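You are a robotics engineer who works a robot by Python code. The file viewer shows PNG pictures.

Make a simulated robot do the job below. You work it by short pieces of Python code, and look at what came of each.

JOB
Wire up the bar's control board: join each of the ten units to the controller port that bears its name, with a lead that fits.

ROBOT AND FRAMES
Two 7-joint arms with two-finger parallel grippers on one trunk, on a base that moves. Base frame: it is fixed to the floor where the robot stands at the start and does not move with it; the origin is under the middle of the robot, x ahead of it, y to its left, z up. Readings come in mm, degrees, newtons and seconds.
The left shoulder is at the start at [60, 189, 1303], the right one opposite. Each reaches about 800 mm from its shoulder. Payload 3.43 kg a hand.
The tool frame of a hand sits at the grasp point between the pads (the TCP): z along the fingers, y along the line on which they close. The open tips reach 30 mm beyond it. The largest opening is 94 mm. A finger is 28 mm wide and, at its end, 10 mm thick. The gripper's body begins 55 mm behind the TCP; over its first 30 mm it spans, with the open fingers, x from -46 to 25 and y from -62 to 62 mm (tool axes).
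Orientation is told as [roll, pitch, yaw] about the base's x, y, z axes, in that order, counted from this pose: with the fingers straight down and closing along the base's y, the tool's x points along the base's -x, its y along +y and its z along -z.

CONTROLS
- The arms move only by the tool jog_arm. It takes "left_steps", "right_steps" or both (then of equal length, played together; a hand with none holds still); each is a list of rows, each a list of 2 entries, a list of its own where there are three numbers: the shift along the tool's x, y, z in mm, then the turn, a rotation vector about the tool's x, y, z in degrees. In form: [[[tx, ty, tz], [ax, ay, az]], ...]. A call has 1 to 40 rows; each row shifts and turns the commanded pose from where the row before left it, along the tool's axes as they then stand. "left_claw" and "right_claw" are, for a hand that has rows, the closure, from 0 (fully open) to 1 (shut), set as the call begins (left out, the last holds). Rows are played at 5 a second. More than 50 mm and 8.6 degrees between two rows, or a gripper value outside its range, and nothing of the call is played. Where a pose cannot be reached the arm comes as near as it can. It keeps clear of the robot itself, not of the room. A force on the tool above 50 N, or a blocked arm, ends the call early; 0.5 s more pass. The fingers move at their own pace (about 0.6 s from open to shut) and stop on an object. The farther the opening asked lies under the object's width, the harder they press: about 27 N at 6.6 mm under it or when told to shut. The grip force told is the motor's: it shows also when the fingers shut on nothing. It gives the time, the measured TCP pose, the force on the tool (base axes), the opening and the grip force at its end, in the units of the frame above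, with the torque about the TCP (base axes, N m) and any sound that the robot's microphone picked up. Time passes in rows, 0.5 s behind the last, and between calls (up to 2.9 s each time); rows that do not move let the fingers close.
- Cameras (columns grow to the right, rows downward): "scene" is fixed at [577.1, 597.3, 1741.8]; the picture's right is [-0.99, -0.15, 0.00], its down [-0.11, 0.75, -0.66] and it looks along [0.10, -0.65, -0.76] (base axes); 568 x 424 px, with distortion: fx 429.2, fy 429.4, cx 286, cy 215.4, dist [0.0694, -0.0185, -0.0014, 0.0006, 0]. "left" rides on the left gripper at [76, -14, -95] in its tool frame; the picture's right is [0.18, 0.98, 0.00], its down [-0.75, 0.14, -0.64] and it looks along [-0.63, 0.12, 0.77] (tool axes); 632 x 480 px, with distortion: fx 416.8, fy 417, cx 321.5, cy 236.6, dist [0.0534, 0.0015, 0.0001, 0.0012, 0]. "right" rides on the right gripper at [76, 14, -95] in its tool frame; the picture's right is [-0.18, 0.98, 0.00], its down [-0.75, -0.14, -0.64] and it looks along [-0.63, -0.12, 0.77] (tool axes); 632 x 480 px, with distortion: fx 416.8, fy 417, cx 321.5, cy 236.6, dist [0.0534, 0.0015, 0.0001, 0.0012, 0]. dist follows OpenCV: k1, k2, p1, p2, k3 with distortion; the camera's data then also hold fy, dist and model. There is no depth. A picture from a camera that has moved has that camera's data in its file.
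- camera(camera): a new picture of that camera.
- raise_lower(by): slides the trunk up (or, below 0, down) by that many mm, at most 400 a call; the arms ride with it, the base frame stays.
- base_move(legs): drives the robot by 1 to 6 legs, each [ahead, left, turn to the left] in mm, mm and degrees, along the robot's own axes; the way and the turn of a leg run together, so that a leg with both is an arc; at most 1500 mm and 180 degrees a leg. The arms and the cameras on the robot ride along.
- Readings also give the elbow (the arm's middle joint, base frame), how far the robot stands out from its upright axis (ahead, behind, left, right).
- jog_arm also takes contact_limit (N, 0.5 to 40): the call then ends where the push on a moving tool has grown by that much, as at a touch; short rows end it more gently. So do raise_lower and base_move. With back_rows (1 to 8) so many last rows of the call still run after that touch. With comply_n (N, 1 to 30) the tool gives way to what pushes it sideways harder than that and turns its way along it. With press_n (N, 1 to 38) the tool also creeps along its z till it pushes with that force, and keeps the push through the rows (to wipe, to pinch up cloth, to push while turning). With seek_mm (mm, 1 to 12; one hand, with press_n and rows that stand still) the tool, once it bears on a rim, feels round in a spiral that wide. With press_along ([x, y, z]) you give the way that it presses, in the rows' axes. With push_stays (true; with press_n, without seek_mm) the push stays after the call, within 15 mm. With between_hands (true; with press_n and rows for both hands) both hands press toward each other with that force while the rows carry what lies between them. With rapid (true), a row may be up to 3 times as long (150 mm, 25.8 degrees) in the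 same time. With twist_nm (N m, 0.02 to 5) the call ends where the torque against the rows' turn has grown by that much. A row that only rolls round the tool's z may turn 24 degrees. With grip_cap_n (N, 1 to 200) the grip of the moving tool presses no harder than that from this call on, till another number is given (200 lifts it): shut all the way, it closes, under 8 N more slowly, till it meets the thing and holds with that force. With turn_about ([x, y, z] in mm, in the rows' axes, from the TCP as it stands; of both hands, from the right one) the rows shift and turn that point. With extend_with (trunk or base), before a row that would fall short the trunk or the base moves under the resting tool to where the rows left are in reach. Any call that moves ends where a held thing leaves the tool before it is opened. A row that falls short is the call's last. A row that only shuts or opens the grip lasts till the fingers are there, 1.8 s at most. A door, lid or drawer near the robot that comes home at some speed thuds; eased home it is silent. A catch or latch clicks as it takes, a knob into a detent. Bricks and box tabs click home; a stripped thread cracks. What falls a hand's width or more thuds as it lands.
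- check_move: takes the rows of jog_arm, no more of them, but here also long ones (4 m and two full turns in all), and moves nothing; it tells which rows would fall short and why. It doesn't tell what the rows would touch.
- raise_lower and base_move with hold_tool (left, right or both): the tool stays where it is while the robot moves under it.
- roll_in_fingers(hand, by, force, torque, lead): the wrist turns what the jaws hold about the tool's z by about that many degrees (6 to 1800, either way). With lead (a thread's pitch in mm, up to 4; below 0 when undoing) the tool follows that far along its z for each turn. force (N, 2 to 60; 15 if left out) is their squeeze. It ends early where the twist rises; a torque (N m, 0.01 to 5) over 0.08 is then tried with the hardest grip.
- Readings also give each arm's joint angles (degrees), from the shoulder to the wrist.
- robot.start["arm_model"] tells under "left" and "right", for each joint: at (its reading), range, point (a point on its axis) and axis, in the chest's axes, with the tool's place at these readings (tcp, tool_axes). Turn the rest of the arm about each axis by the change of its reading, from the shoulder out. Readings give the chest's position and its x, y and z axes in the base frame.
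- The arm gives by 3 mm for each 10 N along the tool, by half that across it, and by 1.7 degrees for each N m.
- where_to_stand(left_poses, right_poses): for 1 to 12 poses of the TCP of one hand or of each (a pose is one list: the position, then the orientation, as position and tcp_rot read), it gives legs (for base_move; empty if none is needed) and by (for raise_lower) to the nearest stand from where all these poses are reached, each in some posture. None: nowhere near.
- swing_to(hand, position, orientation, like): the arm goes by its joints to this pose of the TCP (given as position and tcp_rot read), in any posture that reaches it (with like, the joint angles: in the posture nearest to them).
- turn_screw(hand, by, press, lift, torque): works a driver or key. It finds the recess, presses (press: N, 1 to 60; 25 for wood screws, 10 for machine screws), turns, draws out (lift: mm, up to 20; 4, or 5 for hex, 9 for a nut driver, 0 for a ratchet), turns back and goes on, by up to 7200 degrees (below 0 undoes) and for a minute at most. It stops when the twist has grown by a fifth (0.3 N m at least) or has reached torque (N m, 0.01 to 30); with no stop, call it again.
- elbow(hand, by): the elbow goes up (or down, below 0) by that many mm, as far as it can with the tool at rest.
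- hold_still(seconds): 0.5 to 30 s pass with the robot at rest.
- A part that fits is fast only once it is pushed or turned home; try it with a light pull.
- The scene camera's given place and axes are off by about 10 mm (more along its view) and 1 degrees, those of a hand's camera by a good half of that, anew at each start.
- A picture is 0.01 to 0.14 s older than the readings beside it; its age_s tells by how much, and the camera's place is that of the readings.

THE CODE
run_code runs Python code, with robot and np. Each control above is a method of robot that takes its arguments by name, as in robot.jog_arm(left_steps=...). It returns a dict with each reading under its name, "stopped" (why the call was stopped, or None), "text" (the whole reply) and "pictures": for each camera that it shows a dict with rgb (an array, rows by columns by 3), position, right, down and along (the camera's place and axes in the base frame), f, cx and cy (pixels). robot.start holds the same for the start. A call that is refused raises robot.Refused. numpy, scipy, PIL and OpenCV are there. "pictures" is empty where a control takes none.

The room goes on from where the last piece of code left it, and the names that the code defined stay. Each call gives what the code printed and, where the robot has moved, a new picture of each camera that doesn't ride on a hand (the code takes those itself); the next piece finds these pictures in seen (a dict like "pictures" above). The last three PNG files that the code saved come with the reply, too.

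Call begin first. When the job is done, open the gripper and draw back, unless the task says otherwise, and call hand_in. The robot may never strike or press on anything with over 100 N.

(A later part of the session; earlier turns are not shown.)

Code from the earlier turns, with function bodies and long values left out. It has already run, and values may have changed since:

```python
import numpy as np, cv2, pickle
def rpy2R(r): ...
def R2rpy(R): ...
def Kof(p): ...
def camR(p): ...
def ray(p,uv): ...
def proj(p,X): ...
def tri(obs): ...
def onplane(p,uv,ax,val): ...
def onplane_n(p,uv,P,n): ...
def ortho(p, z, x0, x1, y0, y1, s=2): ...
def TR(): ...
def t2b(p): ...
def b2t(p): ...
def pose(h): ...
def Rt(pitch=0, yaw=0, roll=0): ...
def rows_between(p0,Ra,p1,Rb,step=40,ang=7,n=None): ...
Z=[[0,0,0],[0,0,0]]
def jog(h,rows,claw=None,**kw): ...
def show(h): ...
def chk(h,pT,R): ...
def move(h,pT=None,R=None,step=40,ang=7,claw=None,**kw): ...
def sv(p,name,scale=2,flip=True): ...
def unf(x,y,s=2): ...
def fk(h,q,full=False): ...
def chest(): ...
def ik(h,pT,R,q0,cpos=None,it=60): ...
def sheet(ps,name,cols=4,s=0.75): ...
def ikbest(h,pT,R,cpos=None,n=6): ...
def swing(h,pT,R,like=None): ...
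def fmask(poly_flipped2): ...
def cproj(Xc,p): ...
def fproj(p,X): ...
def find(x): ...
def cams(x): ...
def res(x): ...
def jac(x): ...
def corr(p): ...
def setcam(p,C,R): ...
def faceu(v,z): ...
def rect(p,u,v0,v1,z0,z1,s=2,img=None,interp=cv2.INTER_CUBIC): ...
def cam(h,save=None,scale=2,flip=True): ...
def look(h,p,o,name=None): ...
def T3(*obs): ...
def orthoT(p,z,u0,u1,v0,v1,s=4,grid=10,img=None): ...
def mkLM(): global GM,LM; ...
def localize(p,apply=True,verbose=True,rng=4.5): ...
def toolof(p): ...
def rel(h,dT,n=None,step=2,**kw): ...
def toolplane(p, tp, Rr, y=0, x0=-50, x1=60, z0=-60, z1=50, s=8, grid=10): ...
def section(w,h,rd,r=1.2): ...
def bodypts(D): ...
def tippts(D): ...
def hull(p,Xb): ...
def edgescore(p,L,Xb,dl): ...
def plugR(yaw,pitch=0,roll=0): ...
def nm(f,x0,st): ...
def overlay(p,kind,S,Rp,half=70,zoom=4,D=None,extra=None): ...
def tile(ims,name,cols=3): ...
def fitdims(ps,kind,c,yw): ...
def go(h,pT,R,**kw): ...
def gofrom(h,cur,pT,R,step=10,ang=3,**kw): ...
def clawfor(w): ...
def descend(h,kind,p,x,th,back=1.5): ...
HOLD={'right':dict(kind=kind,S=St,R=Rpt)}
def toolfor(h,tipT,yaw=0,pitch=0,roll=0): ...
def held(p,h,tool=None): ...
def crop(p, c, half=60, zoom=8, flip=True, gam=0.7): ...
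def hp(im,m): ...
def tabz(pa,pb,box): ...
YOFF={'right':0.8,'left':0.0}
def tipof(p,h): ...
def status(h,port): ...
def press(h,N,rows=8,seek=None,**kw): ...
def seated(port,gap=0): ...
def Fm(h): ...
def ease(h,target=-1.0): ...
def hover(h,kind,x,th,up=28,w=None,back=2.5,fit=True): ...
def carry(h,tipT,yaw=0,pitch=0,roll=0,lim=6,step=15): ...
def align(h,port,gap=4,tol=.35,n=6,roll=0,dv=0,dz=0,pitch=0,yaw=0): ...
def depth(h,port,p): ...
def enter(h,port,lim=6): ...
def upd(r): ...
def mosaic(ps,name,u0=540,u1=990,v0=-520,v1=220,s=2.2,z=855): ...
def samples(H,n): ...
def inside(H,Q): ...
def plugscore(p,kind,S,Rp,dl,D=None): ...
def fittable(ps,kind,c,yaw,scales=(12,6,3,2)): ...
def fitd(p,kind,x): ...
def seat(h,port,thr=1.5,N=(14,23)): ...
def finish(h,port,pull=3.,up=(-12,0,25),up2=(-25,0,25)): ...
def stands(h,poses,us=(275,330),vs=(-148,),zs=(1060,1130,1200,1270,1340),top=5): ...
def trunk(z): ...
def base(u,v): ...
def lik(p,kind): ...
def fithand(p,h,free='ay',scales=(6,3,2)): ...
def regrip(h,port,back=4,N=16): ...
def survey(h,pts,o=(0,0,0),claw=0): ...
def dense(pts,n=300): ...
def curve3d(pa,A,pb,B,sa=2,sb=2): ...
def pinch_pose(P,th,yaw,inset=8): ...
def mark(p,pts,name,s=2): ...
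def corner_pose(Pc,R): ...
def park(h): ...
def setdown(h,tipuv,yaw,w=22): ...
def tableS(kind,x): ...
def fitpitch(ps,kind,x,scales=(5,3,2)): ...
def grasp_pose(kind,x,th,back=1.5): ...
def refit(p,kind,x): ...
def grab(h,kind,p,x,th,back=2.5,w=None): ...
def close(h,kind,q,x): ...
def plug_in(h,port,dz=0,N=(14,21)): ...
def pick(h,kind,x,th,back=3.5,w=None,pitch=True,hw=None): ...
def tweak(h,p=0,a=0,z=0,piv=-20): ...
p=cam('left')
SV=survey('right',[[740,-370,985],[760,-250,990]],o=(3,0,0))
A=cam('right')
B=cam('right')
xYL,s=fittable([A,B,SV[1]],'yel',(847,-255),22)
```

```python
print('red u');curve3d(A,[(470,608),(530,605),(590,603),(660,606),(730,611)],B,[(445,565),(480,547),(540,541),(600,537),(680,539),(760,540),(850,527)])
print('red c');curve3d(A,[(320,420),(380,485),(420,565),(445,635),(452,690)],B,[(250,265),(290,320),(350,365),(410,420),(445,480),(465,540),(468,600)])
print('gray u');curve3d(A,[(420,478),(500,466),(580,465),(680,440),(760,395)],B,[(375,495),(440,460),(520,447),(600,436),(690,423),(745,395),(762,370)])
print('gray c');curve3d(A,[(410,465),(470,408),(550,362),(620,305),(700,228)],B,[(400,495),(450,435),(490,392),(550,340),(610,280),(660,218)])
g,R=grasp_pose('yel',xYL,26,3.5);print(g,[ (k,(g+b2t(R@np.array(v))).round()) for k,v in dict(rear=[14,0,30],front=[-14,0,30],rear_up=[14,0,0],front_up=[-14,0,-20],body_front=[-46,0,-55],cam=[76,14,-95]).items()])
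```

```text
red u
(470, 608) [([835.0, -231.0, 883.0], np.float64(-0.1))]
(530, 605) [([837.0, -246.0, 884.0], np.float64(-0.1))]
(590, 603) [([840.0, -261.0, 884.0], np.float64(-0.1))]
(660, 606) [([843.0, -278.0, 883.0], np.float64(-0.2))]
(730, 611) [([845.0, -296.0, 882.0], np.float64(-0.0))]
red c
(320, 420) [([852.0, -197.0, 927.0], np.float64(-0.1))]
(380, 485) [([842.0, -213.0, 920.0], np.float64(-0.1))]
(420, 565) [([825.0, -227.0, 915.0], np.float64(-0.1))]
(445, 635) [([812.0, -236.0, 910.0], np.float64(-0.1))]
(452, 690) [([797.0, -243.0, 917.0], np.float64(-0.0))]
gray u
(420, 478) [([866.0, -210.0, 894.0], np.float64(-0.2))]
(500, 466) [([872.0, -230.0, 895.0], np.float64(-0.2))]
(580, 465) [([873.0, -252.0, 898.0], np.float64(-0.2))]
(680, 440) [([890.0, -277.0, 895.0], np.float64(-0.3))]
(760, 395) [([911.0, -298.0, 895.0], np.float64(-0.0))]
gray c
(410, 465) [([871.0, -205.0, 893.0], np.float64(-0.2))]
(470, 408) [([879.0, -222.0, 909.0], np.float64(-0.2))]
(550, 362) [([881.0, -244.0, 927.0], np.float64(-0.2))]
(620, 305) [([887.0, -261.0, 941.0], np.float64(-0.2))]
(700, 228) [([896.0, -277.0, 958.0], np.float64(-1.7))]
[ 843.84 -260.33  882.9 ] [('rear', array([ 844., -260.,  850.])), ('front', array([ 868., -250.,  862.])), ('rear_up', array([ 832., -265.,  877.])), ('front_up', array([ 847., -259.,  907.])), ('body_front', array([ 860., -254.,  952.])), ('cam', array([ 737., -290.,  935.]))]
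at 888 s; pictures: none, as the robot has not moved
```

```python
xYL=np.array([857.7,-254.5,21.]);g,R=grasp_pose('yel',xYL,26,3.5);ax=b2t(plugR(xYL[2])[:,0]);tz=b2t(R[:,2])
m=g+ax*17-tz*20
go('right',m-tz*45,R,claw=clawfor(24),step=15);jog('right',[Z]);p0=cam('right');localize(p0,verbose=False)
x1,s=fittable([p0],'yel',xYL[:2],xYL[2],scales=(4,3,2));print(x1,s)
r=jog('right',rows_between(*toolof(p0),t2b(m),R,4,2)+[Z],contact_limit=2.5);p1=cam('right');localize(p1,verbose=False);print(r['stopped'],b2t(toolof(p1)[0]),m)
r=jog('right',rows_between(*toolof(p1),t2b(g+[0,0,17]),R,3,2)+[Z],contact_limit=2.5);p=cam('right');localize(p,verbose=False);print(r['stopped'],b2t(toolof(p)[0]),g)
x2,s=fittable([p],'yel',xYL[:2],xYL[2],scales=(4,3,2));print(x2,s,fitpitch([p],'yel',x2))
sv(p1,'a.png',1.5);sv(p,'h.png',1.5);overlay(p,'yel',*tableS('yel',x2),half=70).save('fit.png')
```

```text
[ 857.31 -255.31   20.8 ] 0.3799004915498578
None [ 852.47 -257.45  899.15] [ 851.3  -256.96  900.88]
None [ 844.29 -259.81  902.11] [ 843.62 -259.91  882.9 ]
[ 860.21 -257.66   21.64] 0.2514204295230612 (array([ 859.86, -257.72,   21.57,   -0.59]), 0.26)
at 895 s; pictures: scene, a.png, h.png, fit.png
```

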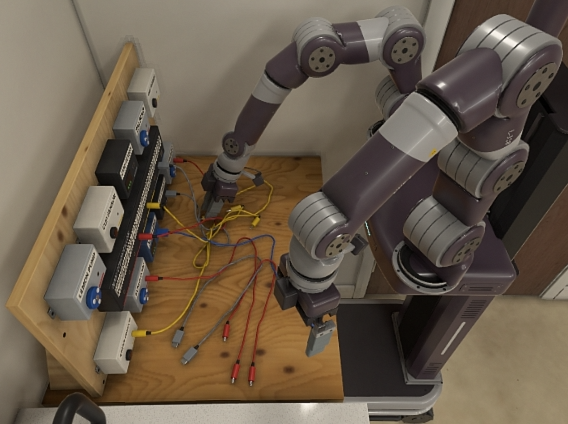

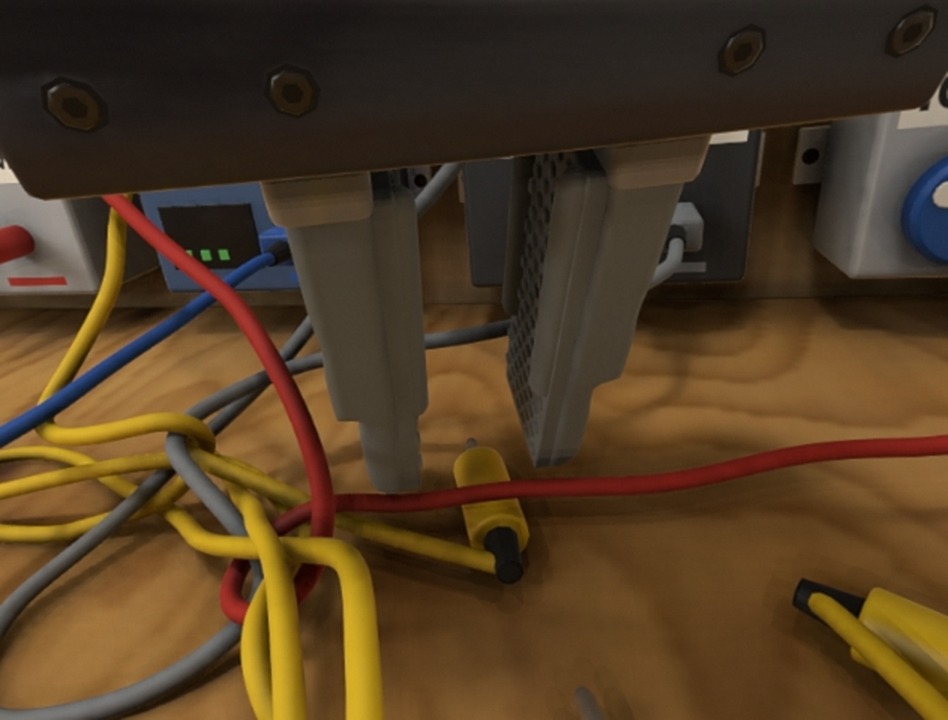

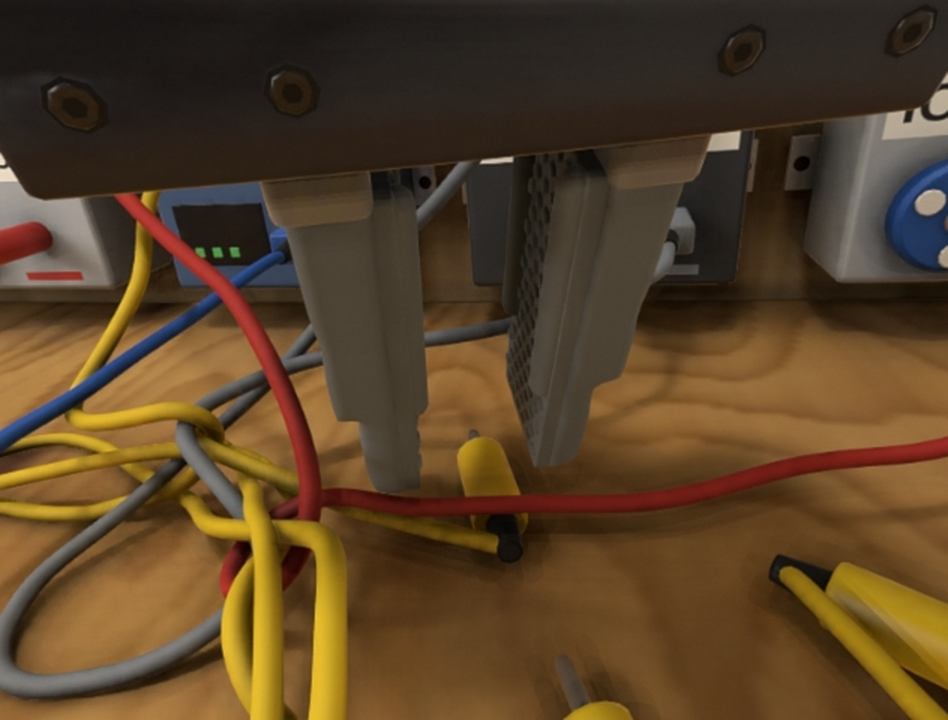

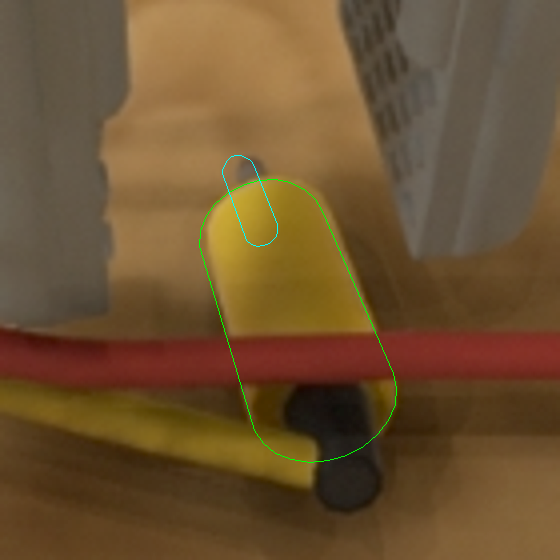

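```python
q,x,dz=grab('right','yel',p,x2,26,back=3.5,w=19);print(dz)
sv(q,'h.png',1.5)
if abs(dz)<2.5: q3=close('right','yel',q,x);sv(q3,'h.png',1.5)
```

```text
fit2 [ 862.46 -260.2    22.55] 0.27
 touch True [ 847.6  -266.19  885.31] want [ 848.77 -266.62  882.9 ] read z 885.5
2.4058927017459837
 at touch [ 866.72 -262.84   32.45] 0.15 dz -2.5 S [-18.1   -1.61  38.16] pitch fit (array([ 866.7 , -262.81,   32.51,   -0.18]), 0.15)
 width 11.8 27.0 theta 25.8 corner ahead of shoulder -7.2
 F [ 0.38 -0.16 -0.3 ] 11.8 in hand ({'a': np.float64(-5.03), 'y': np.float64(0.47), 'p': np.float64(20.56)}, 0.34)
at 902 s; pictures: scene, fit.png, h.png
```

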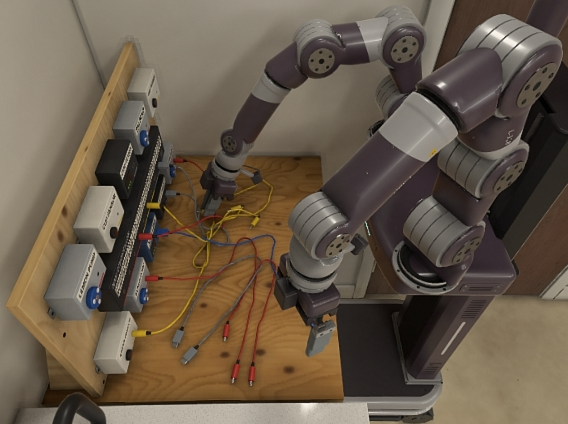

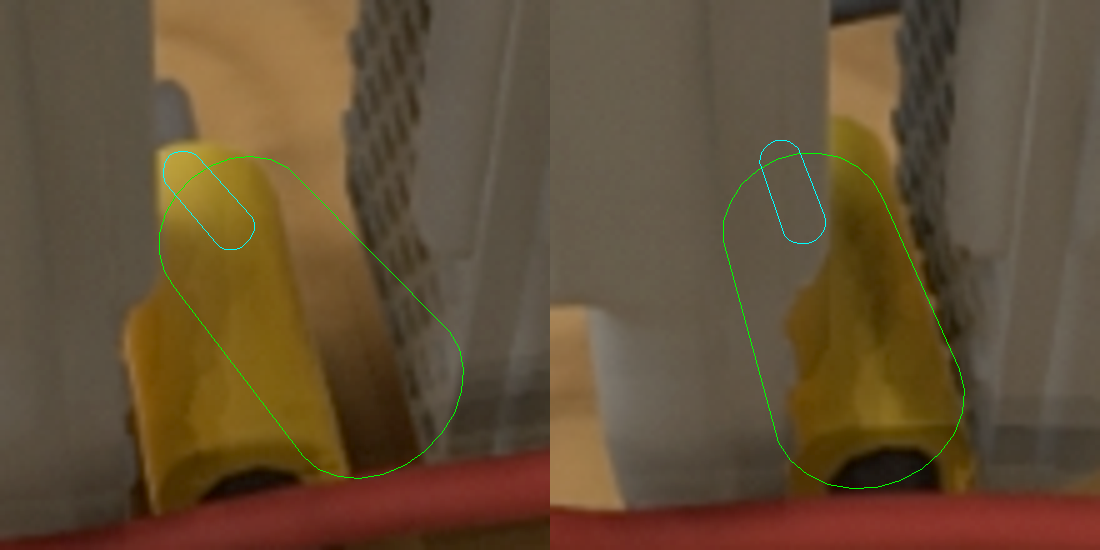

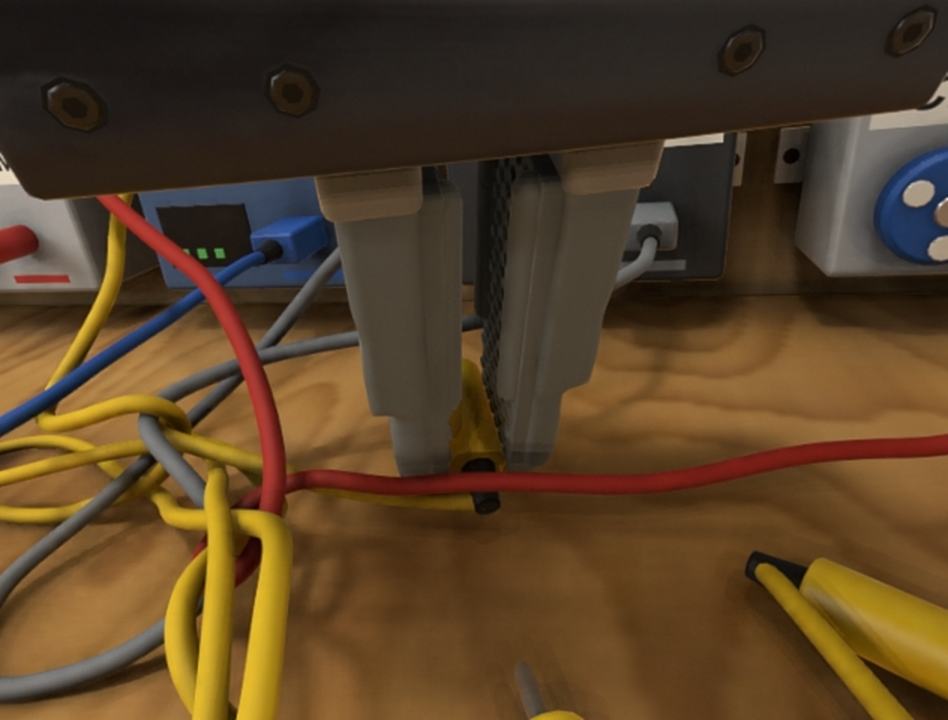

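```python
print(HOLD['right'])
rel('right',[-2,0,38],step=6,contact_limit=3);q=cam('right');print(Fm('right'))
H0=dict(HOLD['right']);res=[]
for a0 in(0,-4):
  for z0 in(0,2.5):
    HOLD['right']=dict(H0,S=H0['S']+H0['R']@[a0,0,z0])
    for fr in('azy','azyp'):
        Hn,d,s=fithand(q,'right',fr);res.append((s,Hn));print(a0,z0,fr,d,s,Hn['S'])
HOLD['right']=H0
Hn=max(res[::2],key=lambda r:r[0])[1];HOLD['right']=Hn
sv(q,'h.png',1.5);overlay(q,'yel',*held(q,'right'),half=55,zoom=7).save('fit.png')
```

```text
{'kind': 'yel', 'S': array([-18.1 ,   0.8 ,  38.16]), 'R': array([[-0.9 ,  0.  , -0.44],
       [ 0.  ,  1.  ,  0.  ],
       [ 0.44, -0.  , -0.9 ]])}
[ 0.04 -0.22 -0.93]
0 0 azy {'a': np.float64(22.5), 'z': np.float64(-13.78), 'y': np.float64(1.28)} 0.07 [-32.36   2.08  60.36]
0 0 azyp {'a': np.float64(11.93), 'z': np.float64(-6.96), 'y': np.float64(2.93), 'p': np.float64(-8.03)} 0.07 [-24.26   3.73  52.33]
0 2.5 azy {'a': np.float64(5.6), 'z': np.float64(-4.37), 'y': np.float64(-6.95)} 0.1 [-22.32  -6.15  42.28]
0 2.5 azyp {'a': np.float64(4.93), 'z': np.float64(-3.85), 'y': np.float64(-6.69), 'p': np.float64(-1.93)} 0.1 [-21.61  -5.89  42.2 ]
-4 0 azy {'a': np.float64(252.42), 'z': np.float64(-170.93), 'y': np.float64(-41.17)} 0.24 [-167.41  -40.37  300.14]
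-4 0 azyp {'a': np.float64(256.5), 'z': np.float64(-173.41), 'y': np.float64(-41.79), 'p': np.float64(2.45)} 0.24 [-170.4   -40.99  303.29]
-4 2.5 azy {'a': np.float64(13.3), 'z': np.float64(-6.75), 'y': np.float64(-7.52)} 0.1 [-24.62  -6.72  46.03]
-4 2.5 azyp {'a': np.float64(10.94), 'z': np.float64(-5.43), 'y': np.float64(-7.3), 'p': np.float64(-1.67)} 0.1 [-22.78  -6.5   44.4 ]
at 905 s; pictures: scene, h.png, fit.png
```

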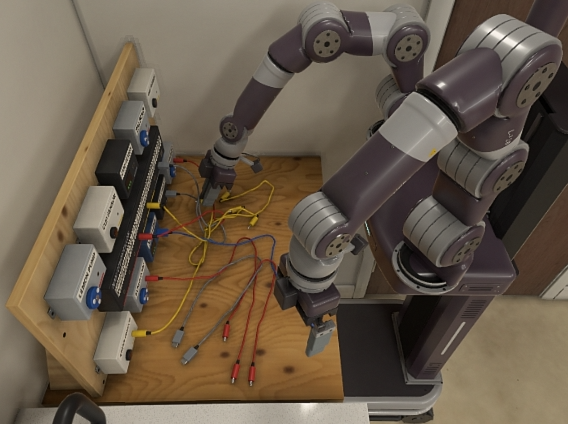

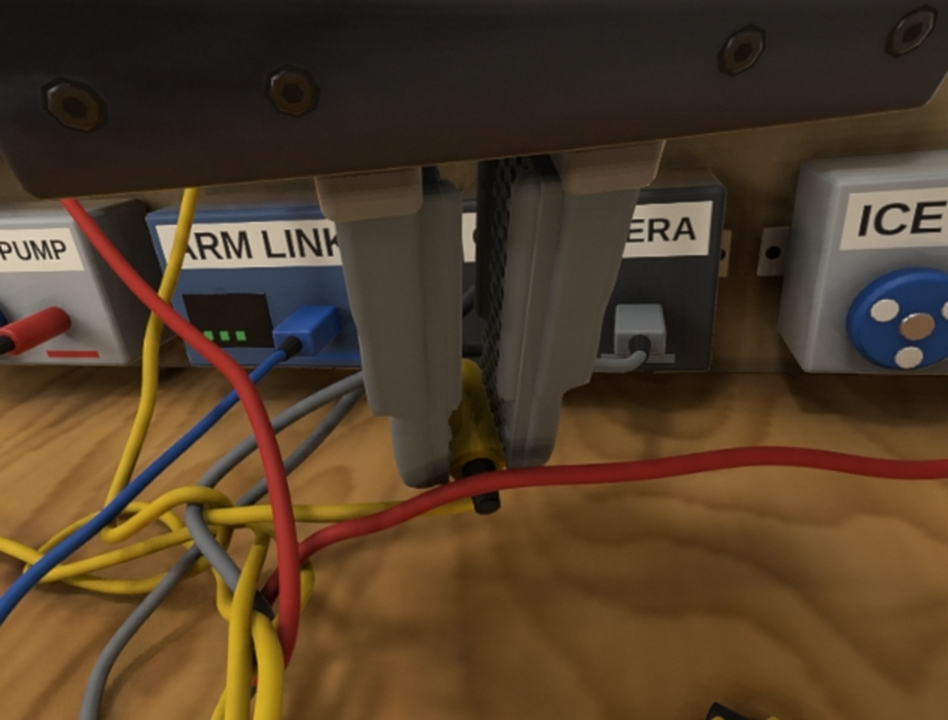

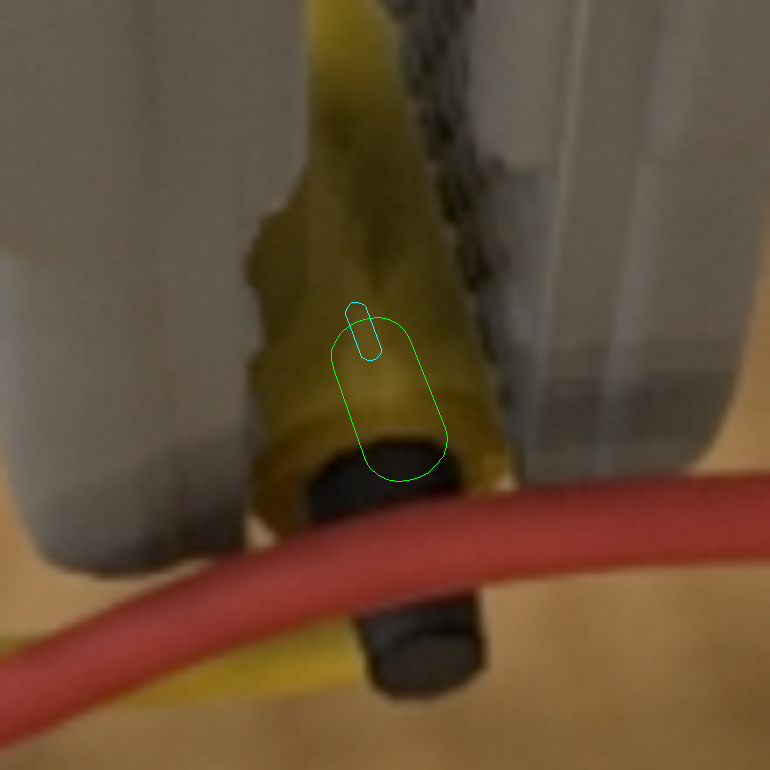

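```python
g,R=grasp_pose('yel',xYL,25.8,3.5);S,Rp=tableS('yel',xYL);Snom=R.T@(S-t2b(g));Snom[1]=YOFF['right'];print(Snom)
HOLD['right']=dict(kind='yel',S=Snom,R=H0['R']);t,o=tipof(q,'right');print(t,o)
carry('right',t+[6,3,22],yaw=o[0],pitch=25,lim=3,step=4);jog('right',[Z]);q=cam('right');print(Fm('right'))
sv(q,'h.png',1.5);overlay(q,'yel',*held(q,'right'),half=55,zoom=7).save('fit.png')
```

```text
[-14.68   0.8   36.64]
[ 886.9  -250.61  912.16] [21.83  0.13  0.5 ]
 carried F [ 0.02 -0.51 -0.5 ] w 11.7 j [-5.1, -5.4, 95.0, 59.4, 143.7, 22.9, -157.0]
[-0.01 -0.32 -0.71]
at 909 s; pictures: scene, h.png, fit.png
```

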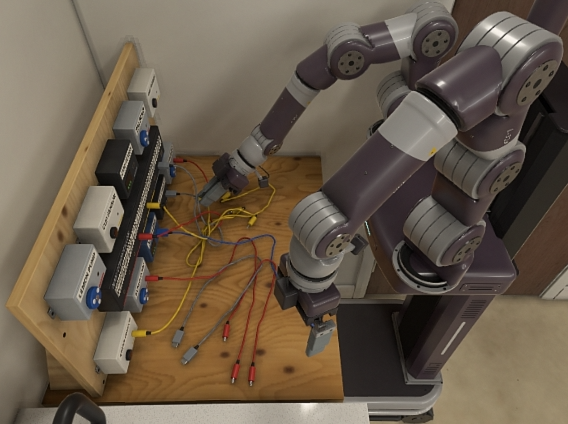

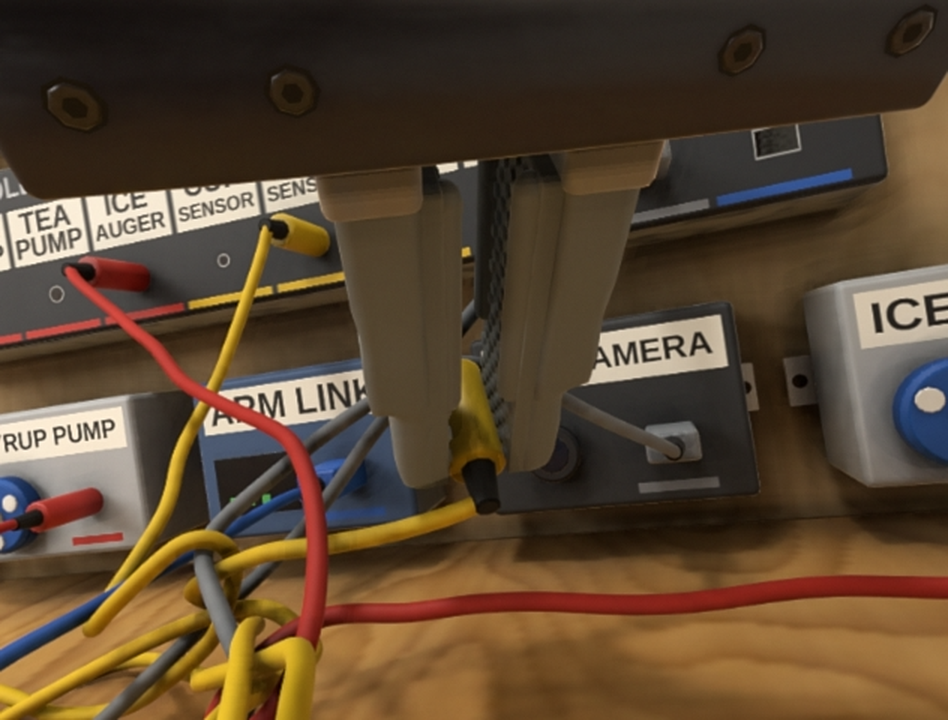

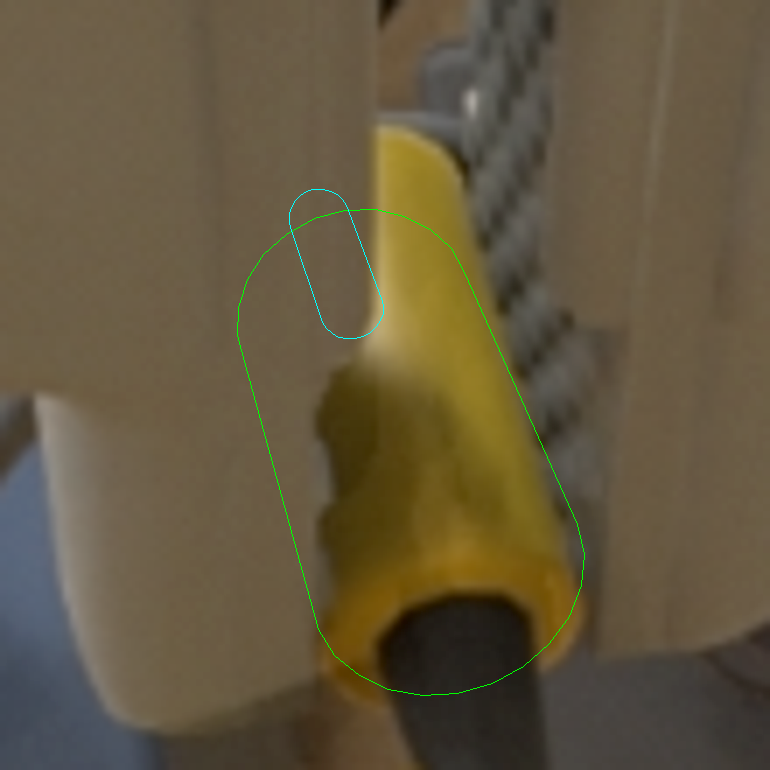

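```python
Hb=dict(HOLD['right']);res=[]
for p0 in(8,16,24):
    HOLD['right']=dict(Hb);tweak('right',p=p0);Hn,d,s=fithand(q,'right','ayp',scales=(4,3,2));res.append((s,Hn));print(p0,d,s,Hn['S'])
HOLD['right']=max(res,key=lambda r:r[0])[1];print(tipof(q,'right'))
overlay(q,'yel',*held(q,'right'),half=55,zoom=7).save('fit.png')
print([ (j['range']) for j in robot.start['arm_model']['right']['joints']] if 'joints' in robot.start['arm_model']['right'] else robot.start['arm_model']['right'])
go('left',[740,-40,1060],Rt(10,-35));go('left',[830,-90,1030],Rt(10,-65));jog('left',[Z]);p=cam('left');sv(p,'h.png',2)
```

```text
8 {'a': np.float64(-1.18), 'y': np.float64(0.44), 'p': np.float64(11.9)} 0.46 [-15.54   1.24  29.17]
16 {'a': np.float64(-0.71), 'y': np.float64(0.34), 'p': np.float64(4.12)} 0.47 [-15.89   1.14  29.63]
24 {'a': np.float64(-0.38), 'y': np.float64(0.27), 'p': np.float64(-3.58)} 0.47 [-16.19   1.07  29.94]
(array([ 884.71, -250.46,  941.54]), array([22.1 , 45.34,  0.02]))
{'at': [0.2, 4.15, 7.8, 118.61, 0.0, 49.45, -0.2], 'range': [[-129.0, 129.0], [-18.0, 155.0], [-26.0, 95.0], [2.0, 147.0], [-164.0, 164.0], [-115.0, 55.0], [-172.0, 172.0]], 'point': [[59.0, -188.6, -99.5], [58.9, -188.6, 0.5], [70.2, -188.6, 158.8], [136.9, -188.8, 307.0], [225.2, -189.1, 277.2], [365.1, -189.7, 157.8], [365.2, -189.7, 87.8]], 'axis': [[0.0008, -0.0002, -1.0], [0.0036, 1.0, -0.0002], [0.0036, 1.0, -0.0002], [0.0036, 1.0, -0.0002], [0.7604, -0.0028, -0.6494], [0.0035, 1.0, -0.0002], [0.0009, -0.0002, -1.0]], 'slides': [False, False, False, False, False, False, False], 'tcp': [365.3, -189.7, -47.2], 'tool_axes': [[-1.0, 0.0, -0.0009], [0.0, 1.0, -0.0002], [0.0009, -0.0002, -1.0]]}
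at 913 s; pictures: scene, fit.png, h.png
```

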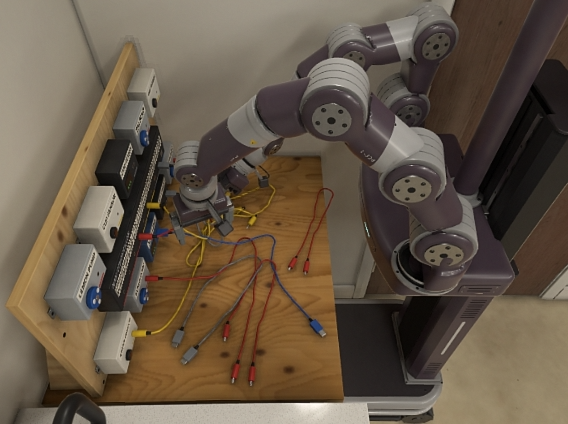

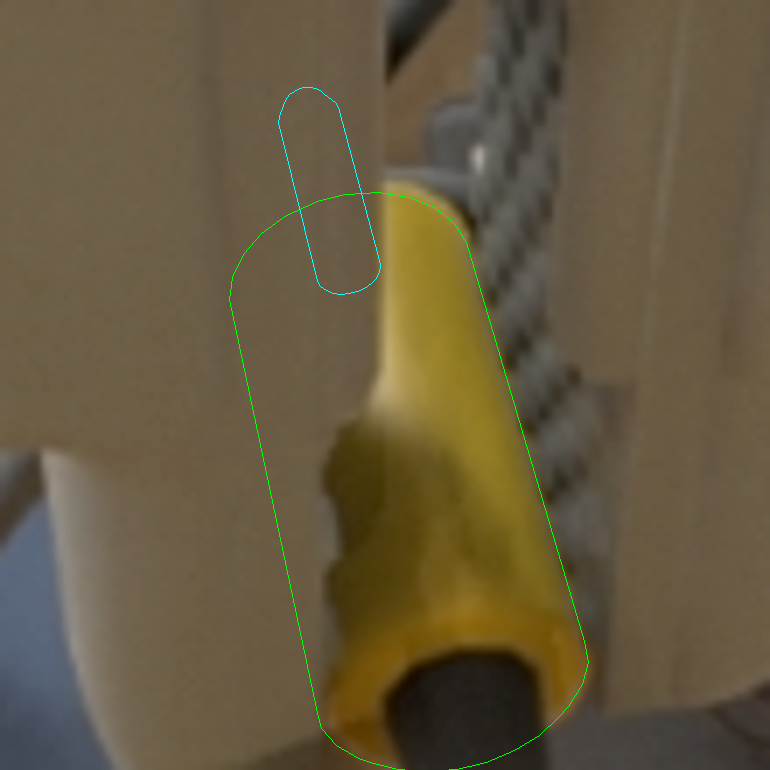

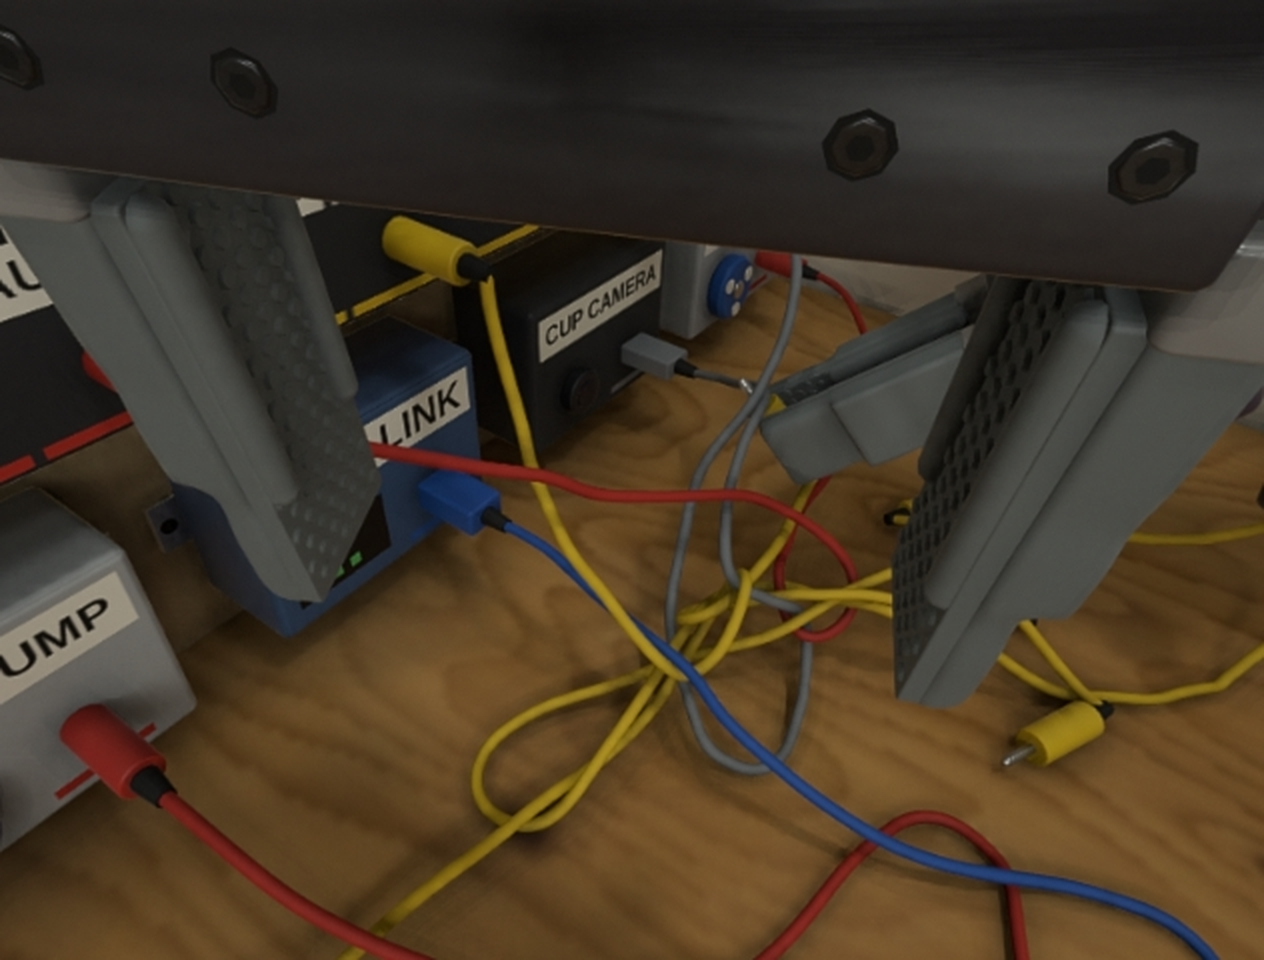

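```python
go('left',[780,-30,1060],Rt(10,-45));park('left')
t,o=tipof(q,'right')
carry('right',[886,-262,922],yaw=5,pitch=28,lim=3,step=5)
carry('right',[899,-283,903],yaw=-18,pitch=21,lim=3,step=5);jog('right',[Z]);q=cam('right');sv(q,'h.png',1.5);print(fithand(q,'right','ayp')[1:]);show('right')
```

```text
carried F [ 0.22  0.77 -0.9 ] w 11.7 j [-13.0, -4.9, 93.6, 49.2, 151.0, -9.7, -145.1]
 carried F [-0.81  0.03 -0.2 ] w 11.8 j [-16.3, 11.8, 79.5, 44.5, 144.8, -25.9, -116.4]
({'a': np.float64(-0.09), 'y': np.float64(-0.15), 'p': np.float64(0.18)}, 0.33)
right T [ 860.87 -271.21  915.4 ] rpyT [ -0.2 -26.5 -17.9] F [ 0.07 -0.21 -0.4 ] w 11.8 g 27.4 j [-16.3, 11.9, 79.5, 44.5, 144.8, -25.9, -116.5] t 920.0
at 920 s; pictures: scene, h.png
```

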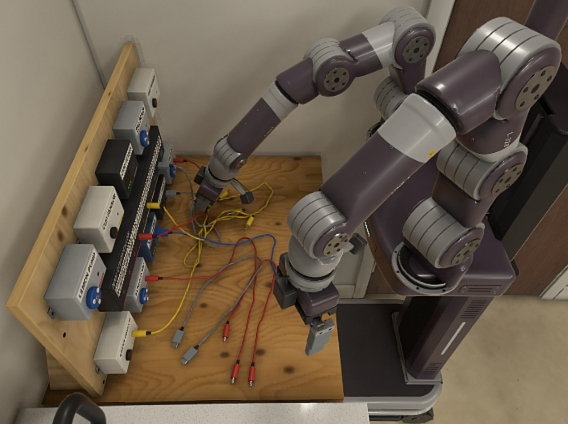

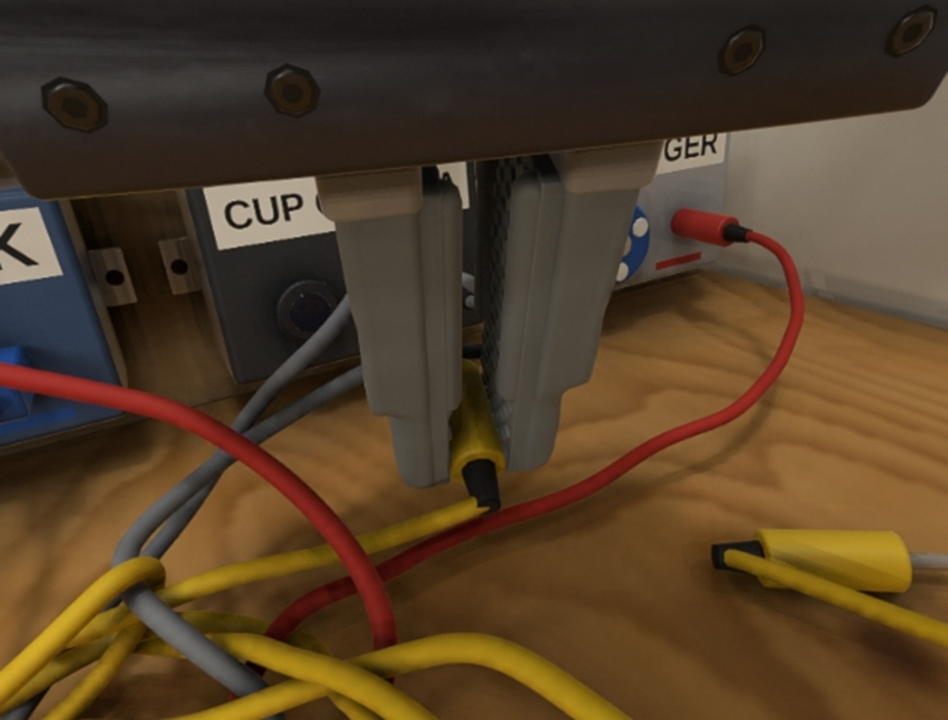

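```python
q0=q
rel('right',[8,-1,-14],step=3,contact_limit=2.5);jog('right',[Z]);q1=cam('right');sv(q1,'a.png',1.5)
r=rel('right',[0,0,-22],step=1,contact_limit=2.5);q=cam('right');localize(q,verbose=False);print(r['stopped'],b2t(toolof(q)[0]),fithand(q,'right','ayp')[1:]);sv(q,'h.png',1.5);show('right')
```

```text
STOPPED: stopped in row 18 (right hand): the force on the tool changed by as much as was asked; the commanded pose now lies on the row's line, as far along as the tool got
stopped in row 18 (right hand): the force on the tool changed by as much as was asked; the commanded pose now lies on the row's line, as far along as the tool got [ 868.61 -273.28  886.64] ({'a': np.float64(0.09), 'y': np.float64(-0.04), 'p': np.float64(0.96)}, 0.46)
right T [ 868.63 -273.35  887.2 ] rpyT [ -0.1 -26.6 -17.9] F [-1.28  0.2   1.5 ] w 11.8 g 27.0 j [-15.6, 18.6, 78.5, 40.9, 142.3, -23.9, -114.3] t 928.2
at 928 s; pictures: scene, a.png, h.png
```

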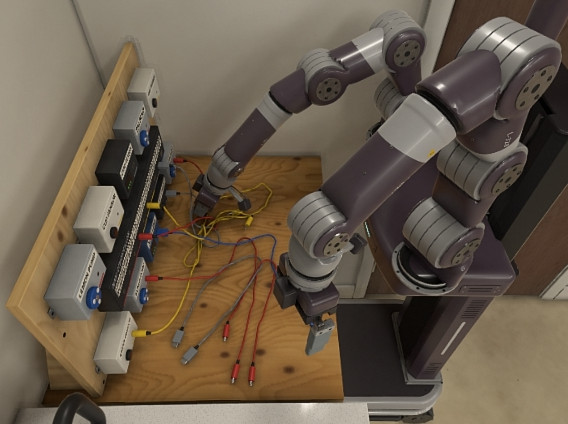

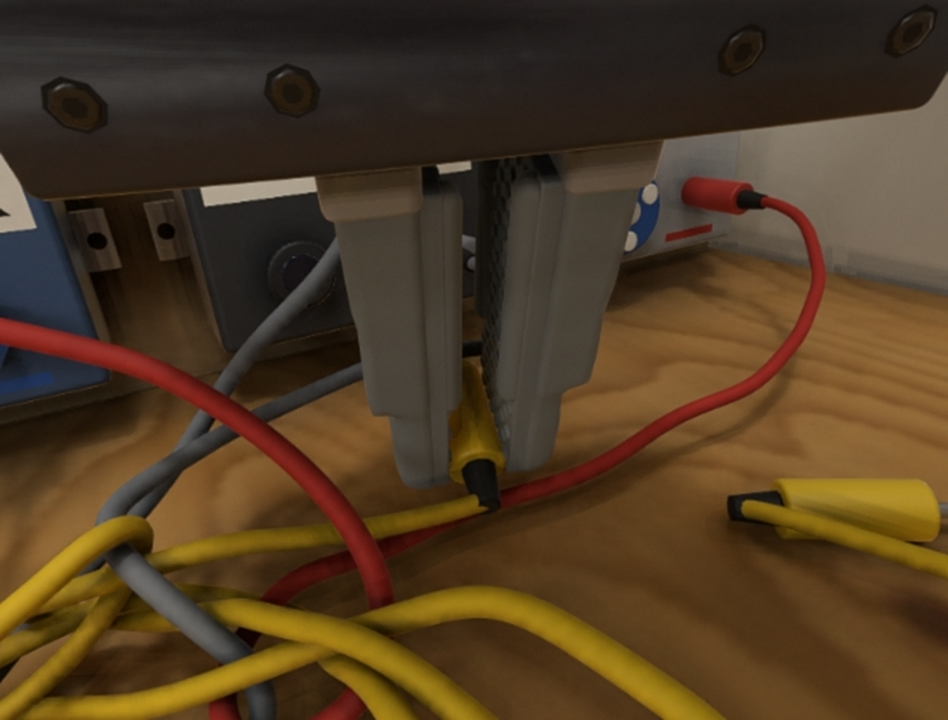

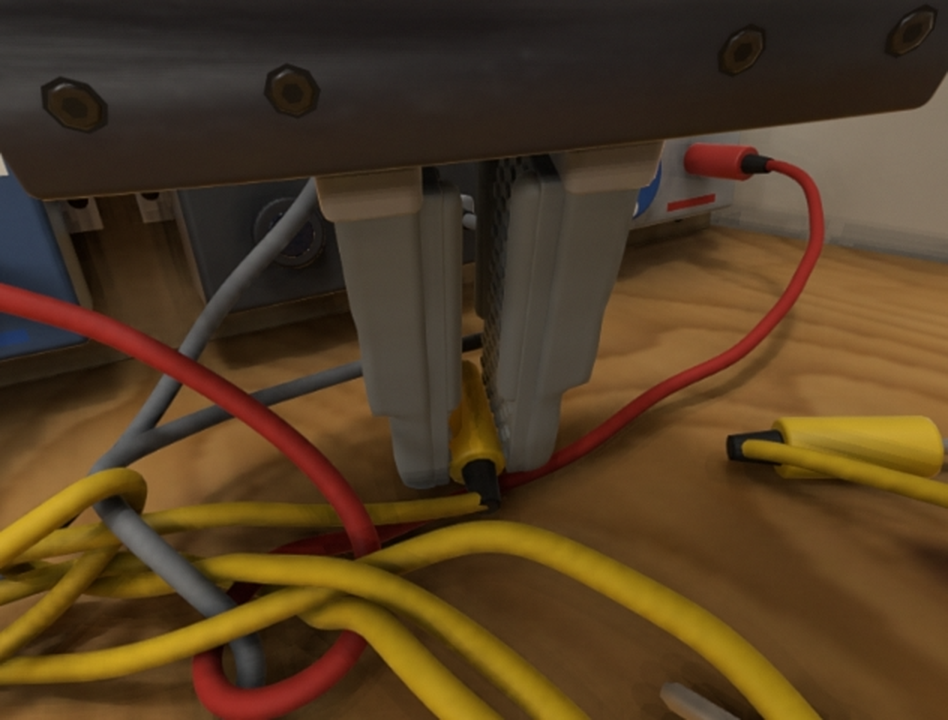

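```python
rel('right',[0,0,10],step=3);rel('right',[13,-3,0],step=3,contact_limit=2.5);jog('right',[Z]);q1=cam('right');sv(q1,'a.png',1.5)
r=rel('right',[0,0,-17],step=1,contact_limit=2.5);q=cam('right');localize(q,verbose=False);print(r['stopped'],b2t(toolof(q)[0]),fithand(q,'right','ayp')[1:]);sv(q,'h.png',1.5);show('right')
```

```text
STOPPED: stopped in row 13 (right hand): the force on the tool changed by as much as was asked; the commanded pose now lies on the row's line, as far along as the tool got
stopped in row 13 (right hand): the force on the tool changed by as much as was asked; the commanded pose now lies on the row's line, as far along as the tool got [ 882.29 -275.05  887.24] ({'a': np.float64(-0.07), 'y': np.float64(-0.08), 'p': np.float64(0.48)}, 0.47)
right T [ 883.85 -275.05  886.7 ] rpyT [ -0.2 -26.6 -17.8] F [ 0.   0.  -0.3] w 11.8 g 27.0 j [-14.8, 22.6, 74.3, 40.6, 143.5, -24.1, -116.2] t 934.6
at 935 s; pictures: scene, a.png, h.png
```

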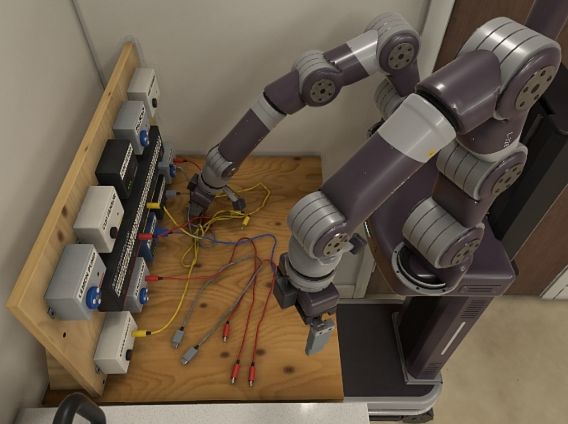

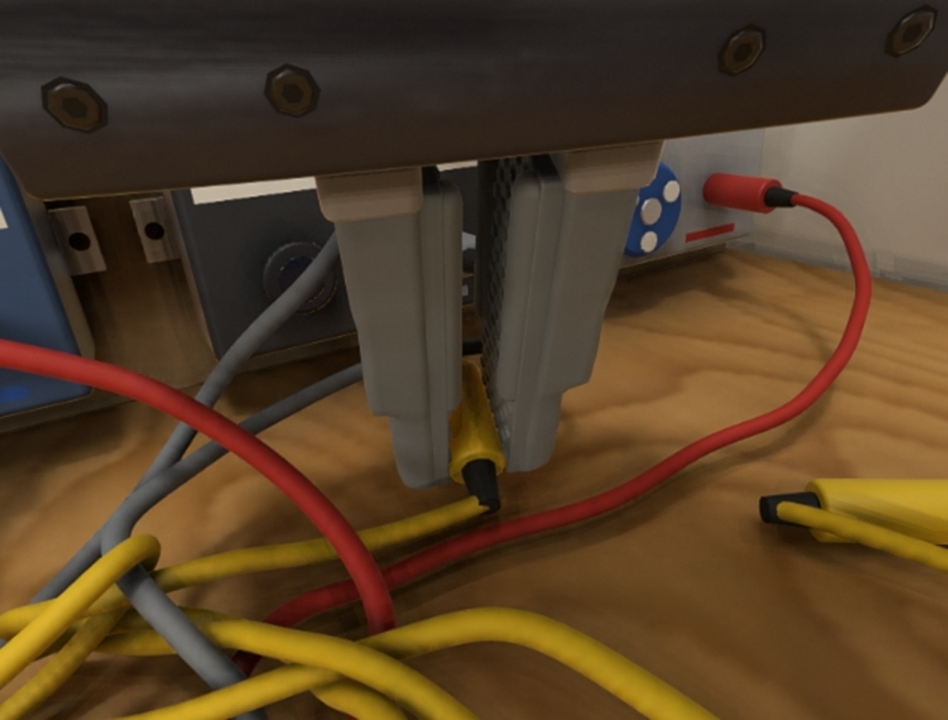

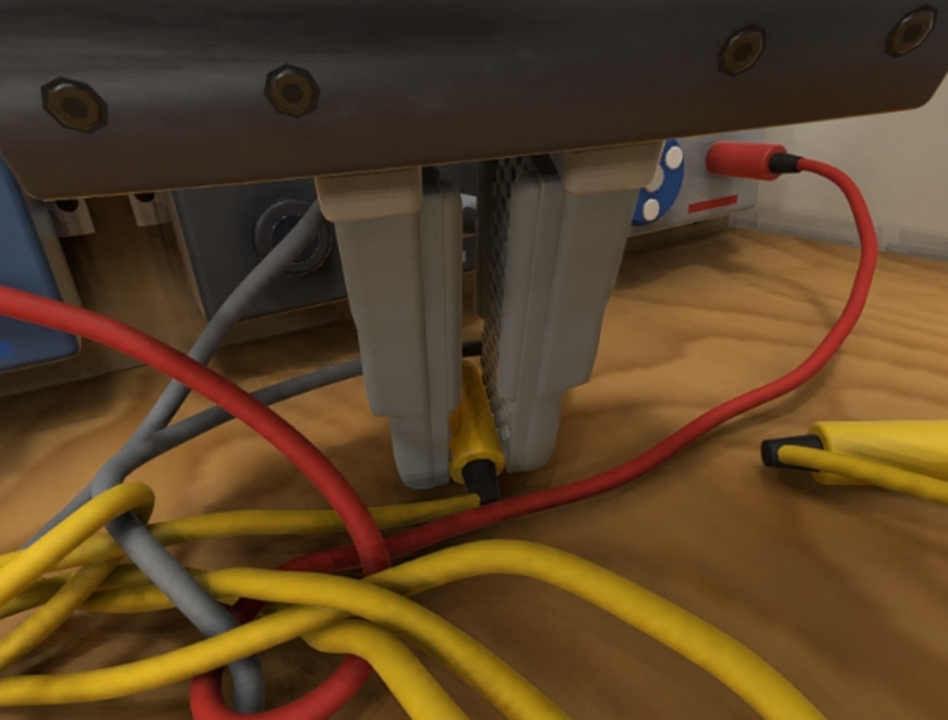

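```python
jog('right',[Z]*4,claw=clawfor(19));q1=cam('right')
r=rel('right',[0,0,-9],step=.9,contact_limit=3);q=cam('right');localize(q,verbose=False);tp,Rr=toolof(q);print(r['stopped'],b2t(tp))
x0=np.r_[b2t(tp)[:2]+15*np.array([np.cos(np.radians(-18)),np.sin(np.radians(-18))]),-18]
x,s=fittable([q],'yel',x0[:2],-18,scales=(6,3,2));xp,sp=fitpitch([q],'yel',x);print(x0,x,s,xp,sp)
S,Rp=tableS('yel',x);print('front corner',Rp.T@(tp+Rr@[-14,0,30]-S))
sv(q,'h.png',1.5);tile([overlay(q,'yel',*tableS('yel',x),half=55,zoom=5),overlay(q,'yel',*tableS('yel',xp),half=55,zoom=5)],'fit.png')
```

```text
STOPPED: stopped in row 7 (right hand): the force on the tool changed by as much as was asked; the commanded pose now lies on the row's line, as far along as the tool got
stopped in row 7 (right hand): the force on the tool changed by as much as was asked; the commanded pose now lies on the row's line, as far along as the tool got [ 881.58 -275.39  882.93]
[ 895.84 -280.02  -18.  ] [ 898.39 -278.63  -15.95] 0.493465169898101 [ 898.33 -278.6   -15.97    0.09] 0.49
front corner [-5.32 -2.54  6.02]
at 938 s; pictures: scene, h.png, fit.png
```

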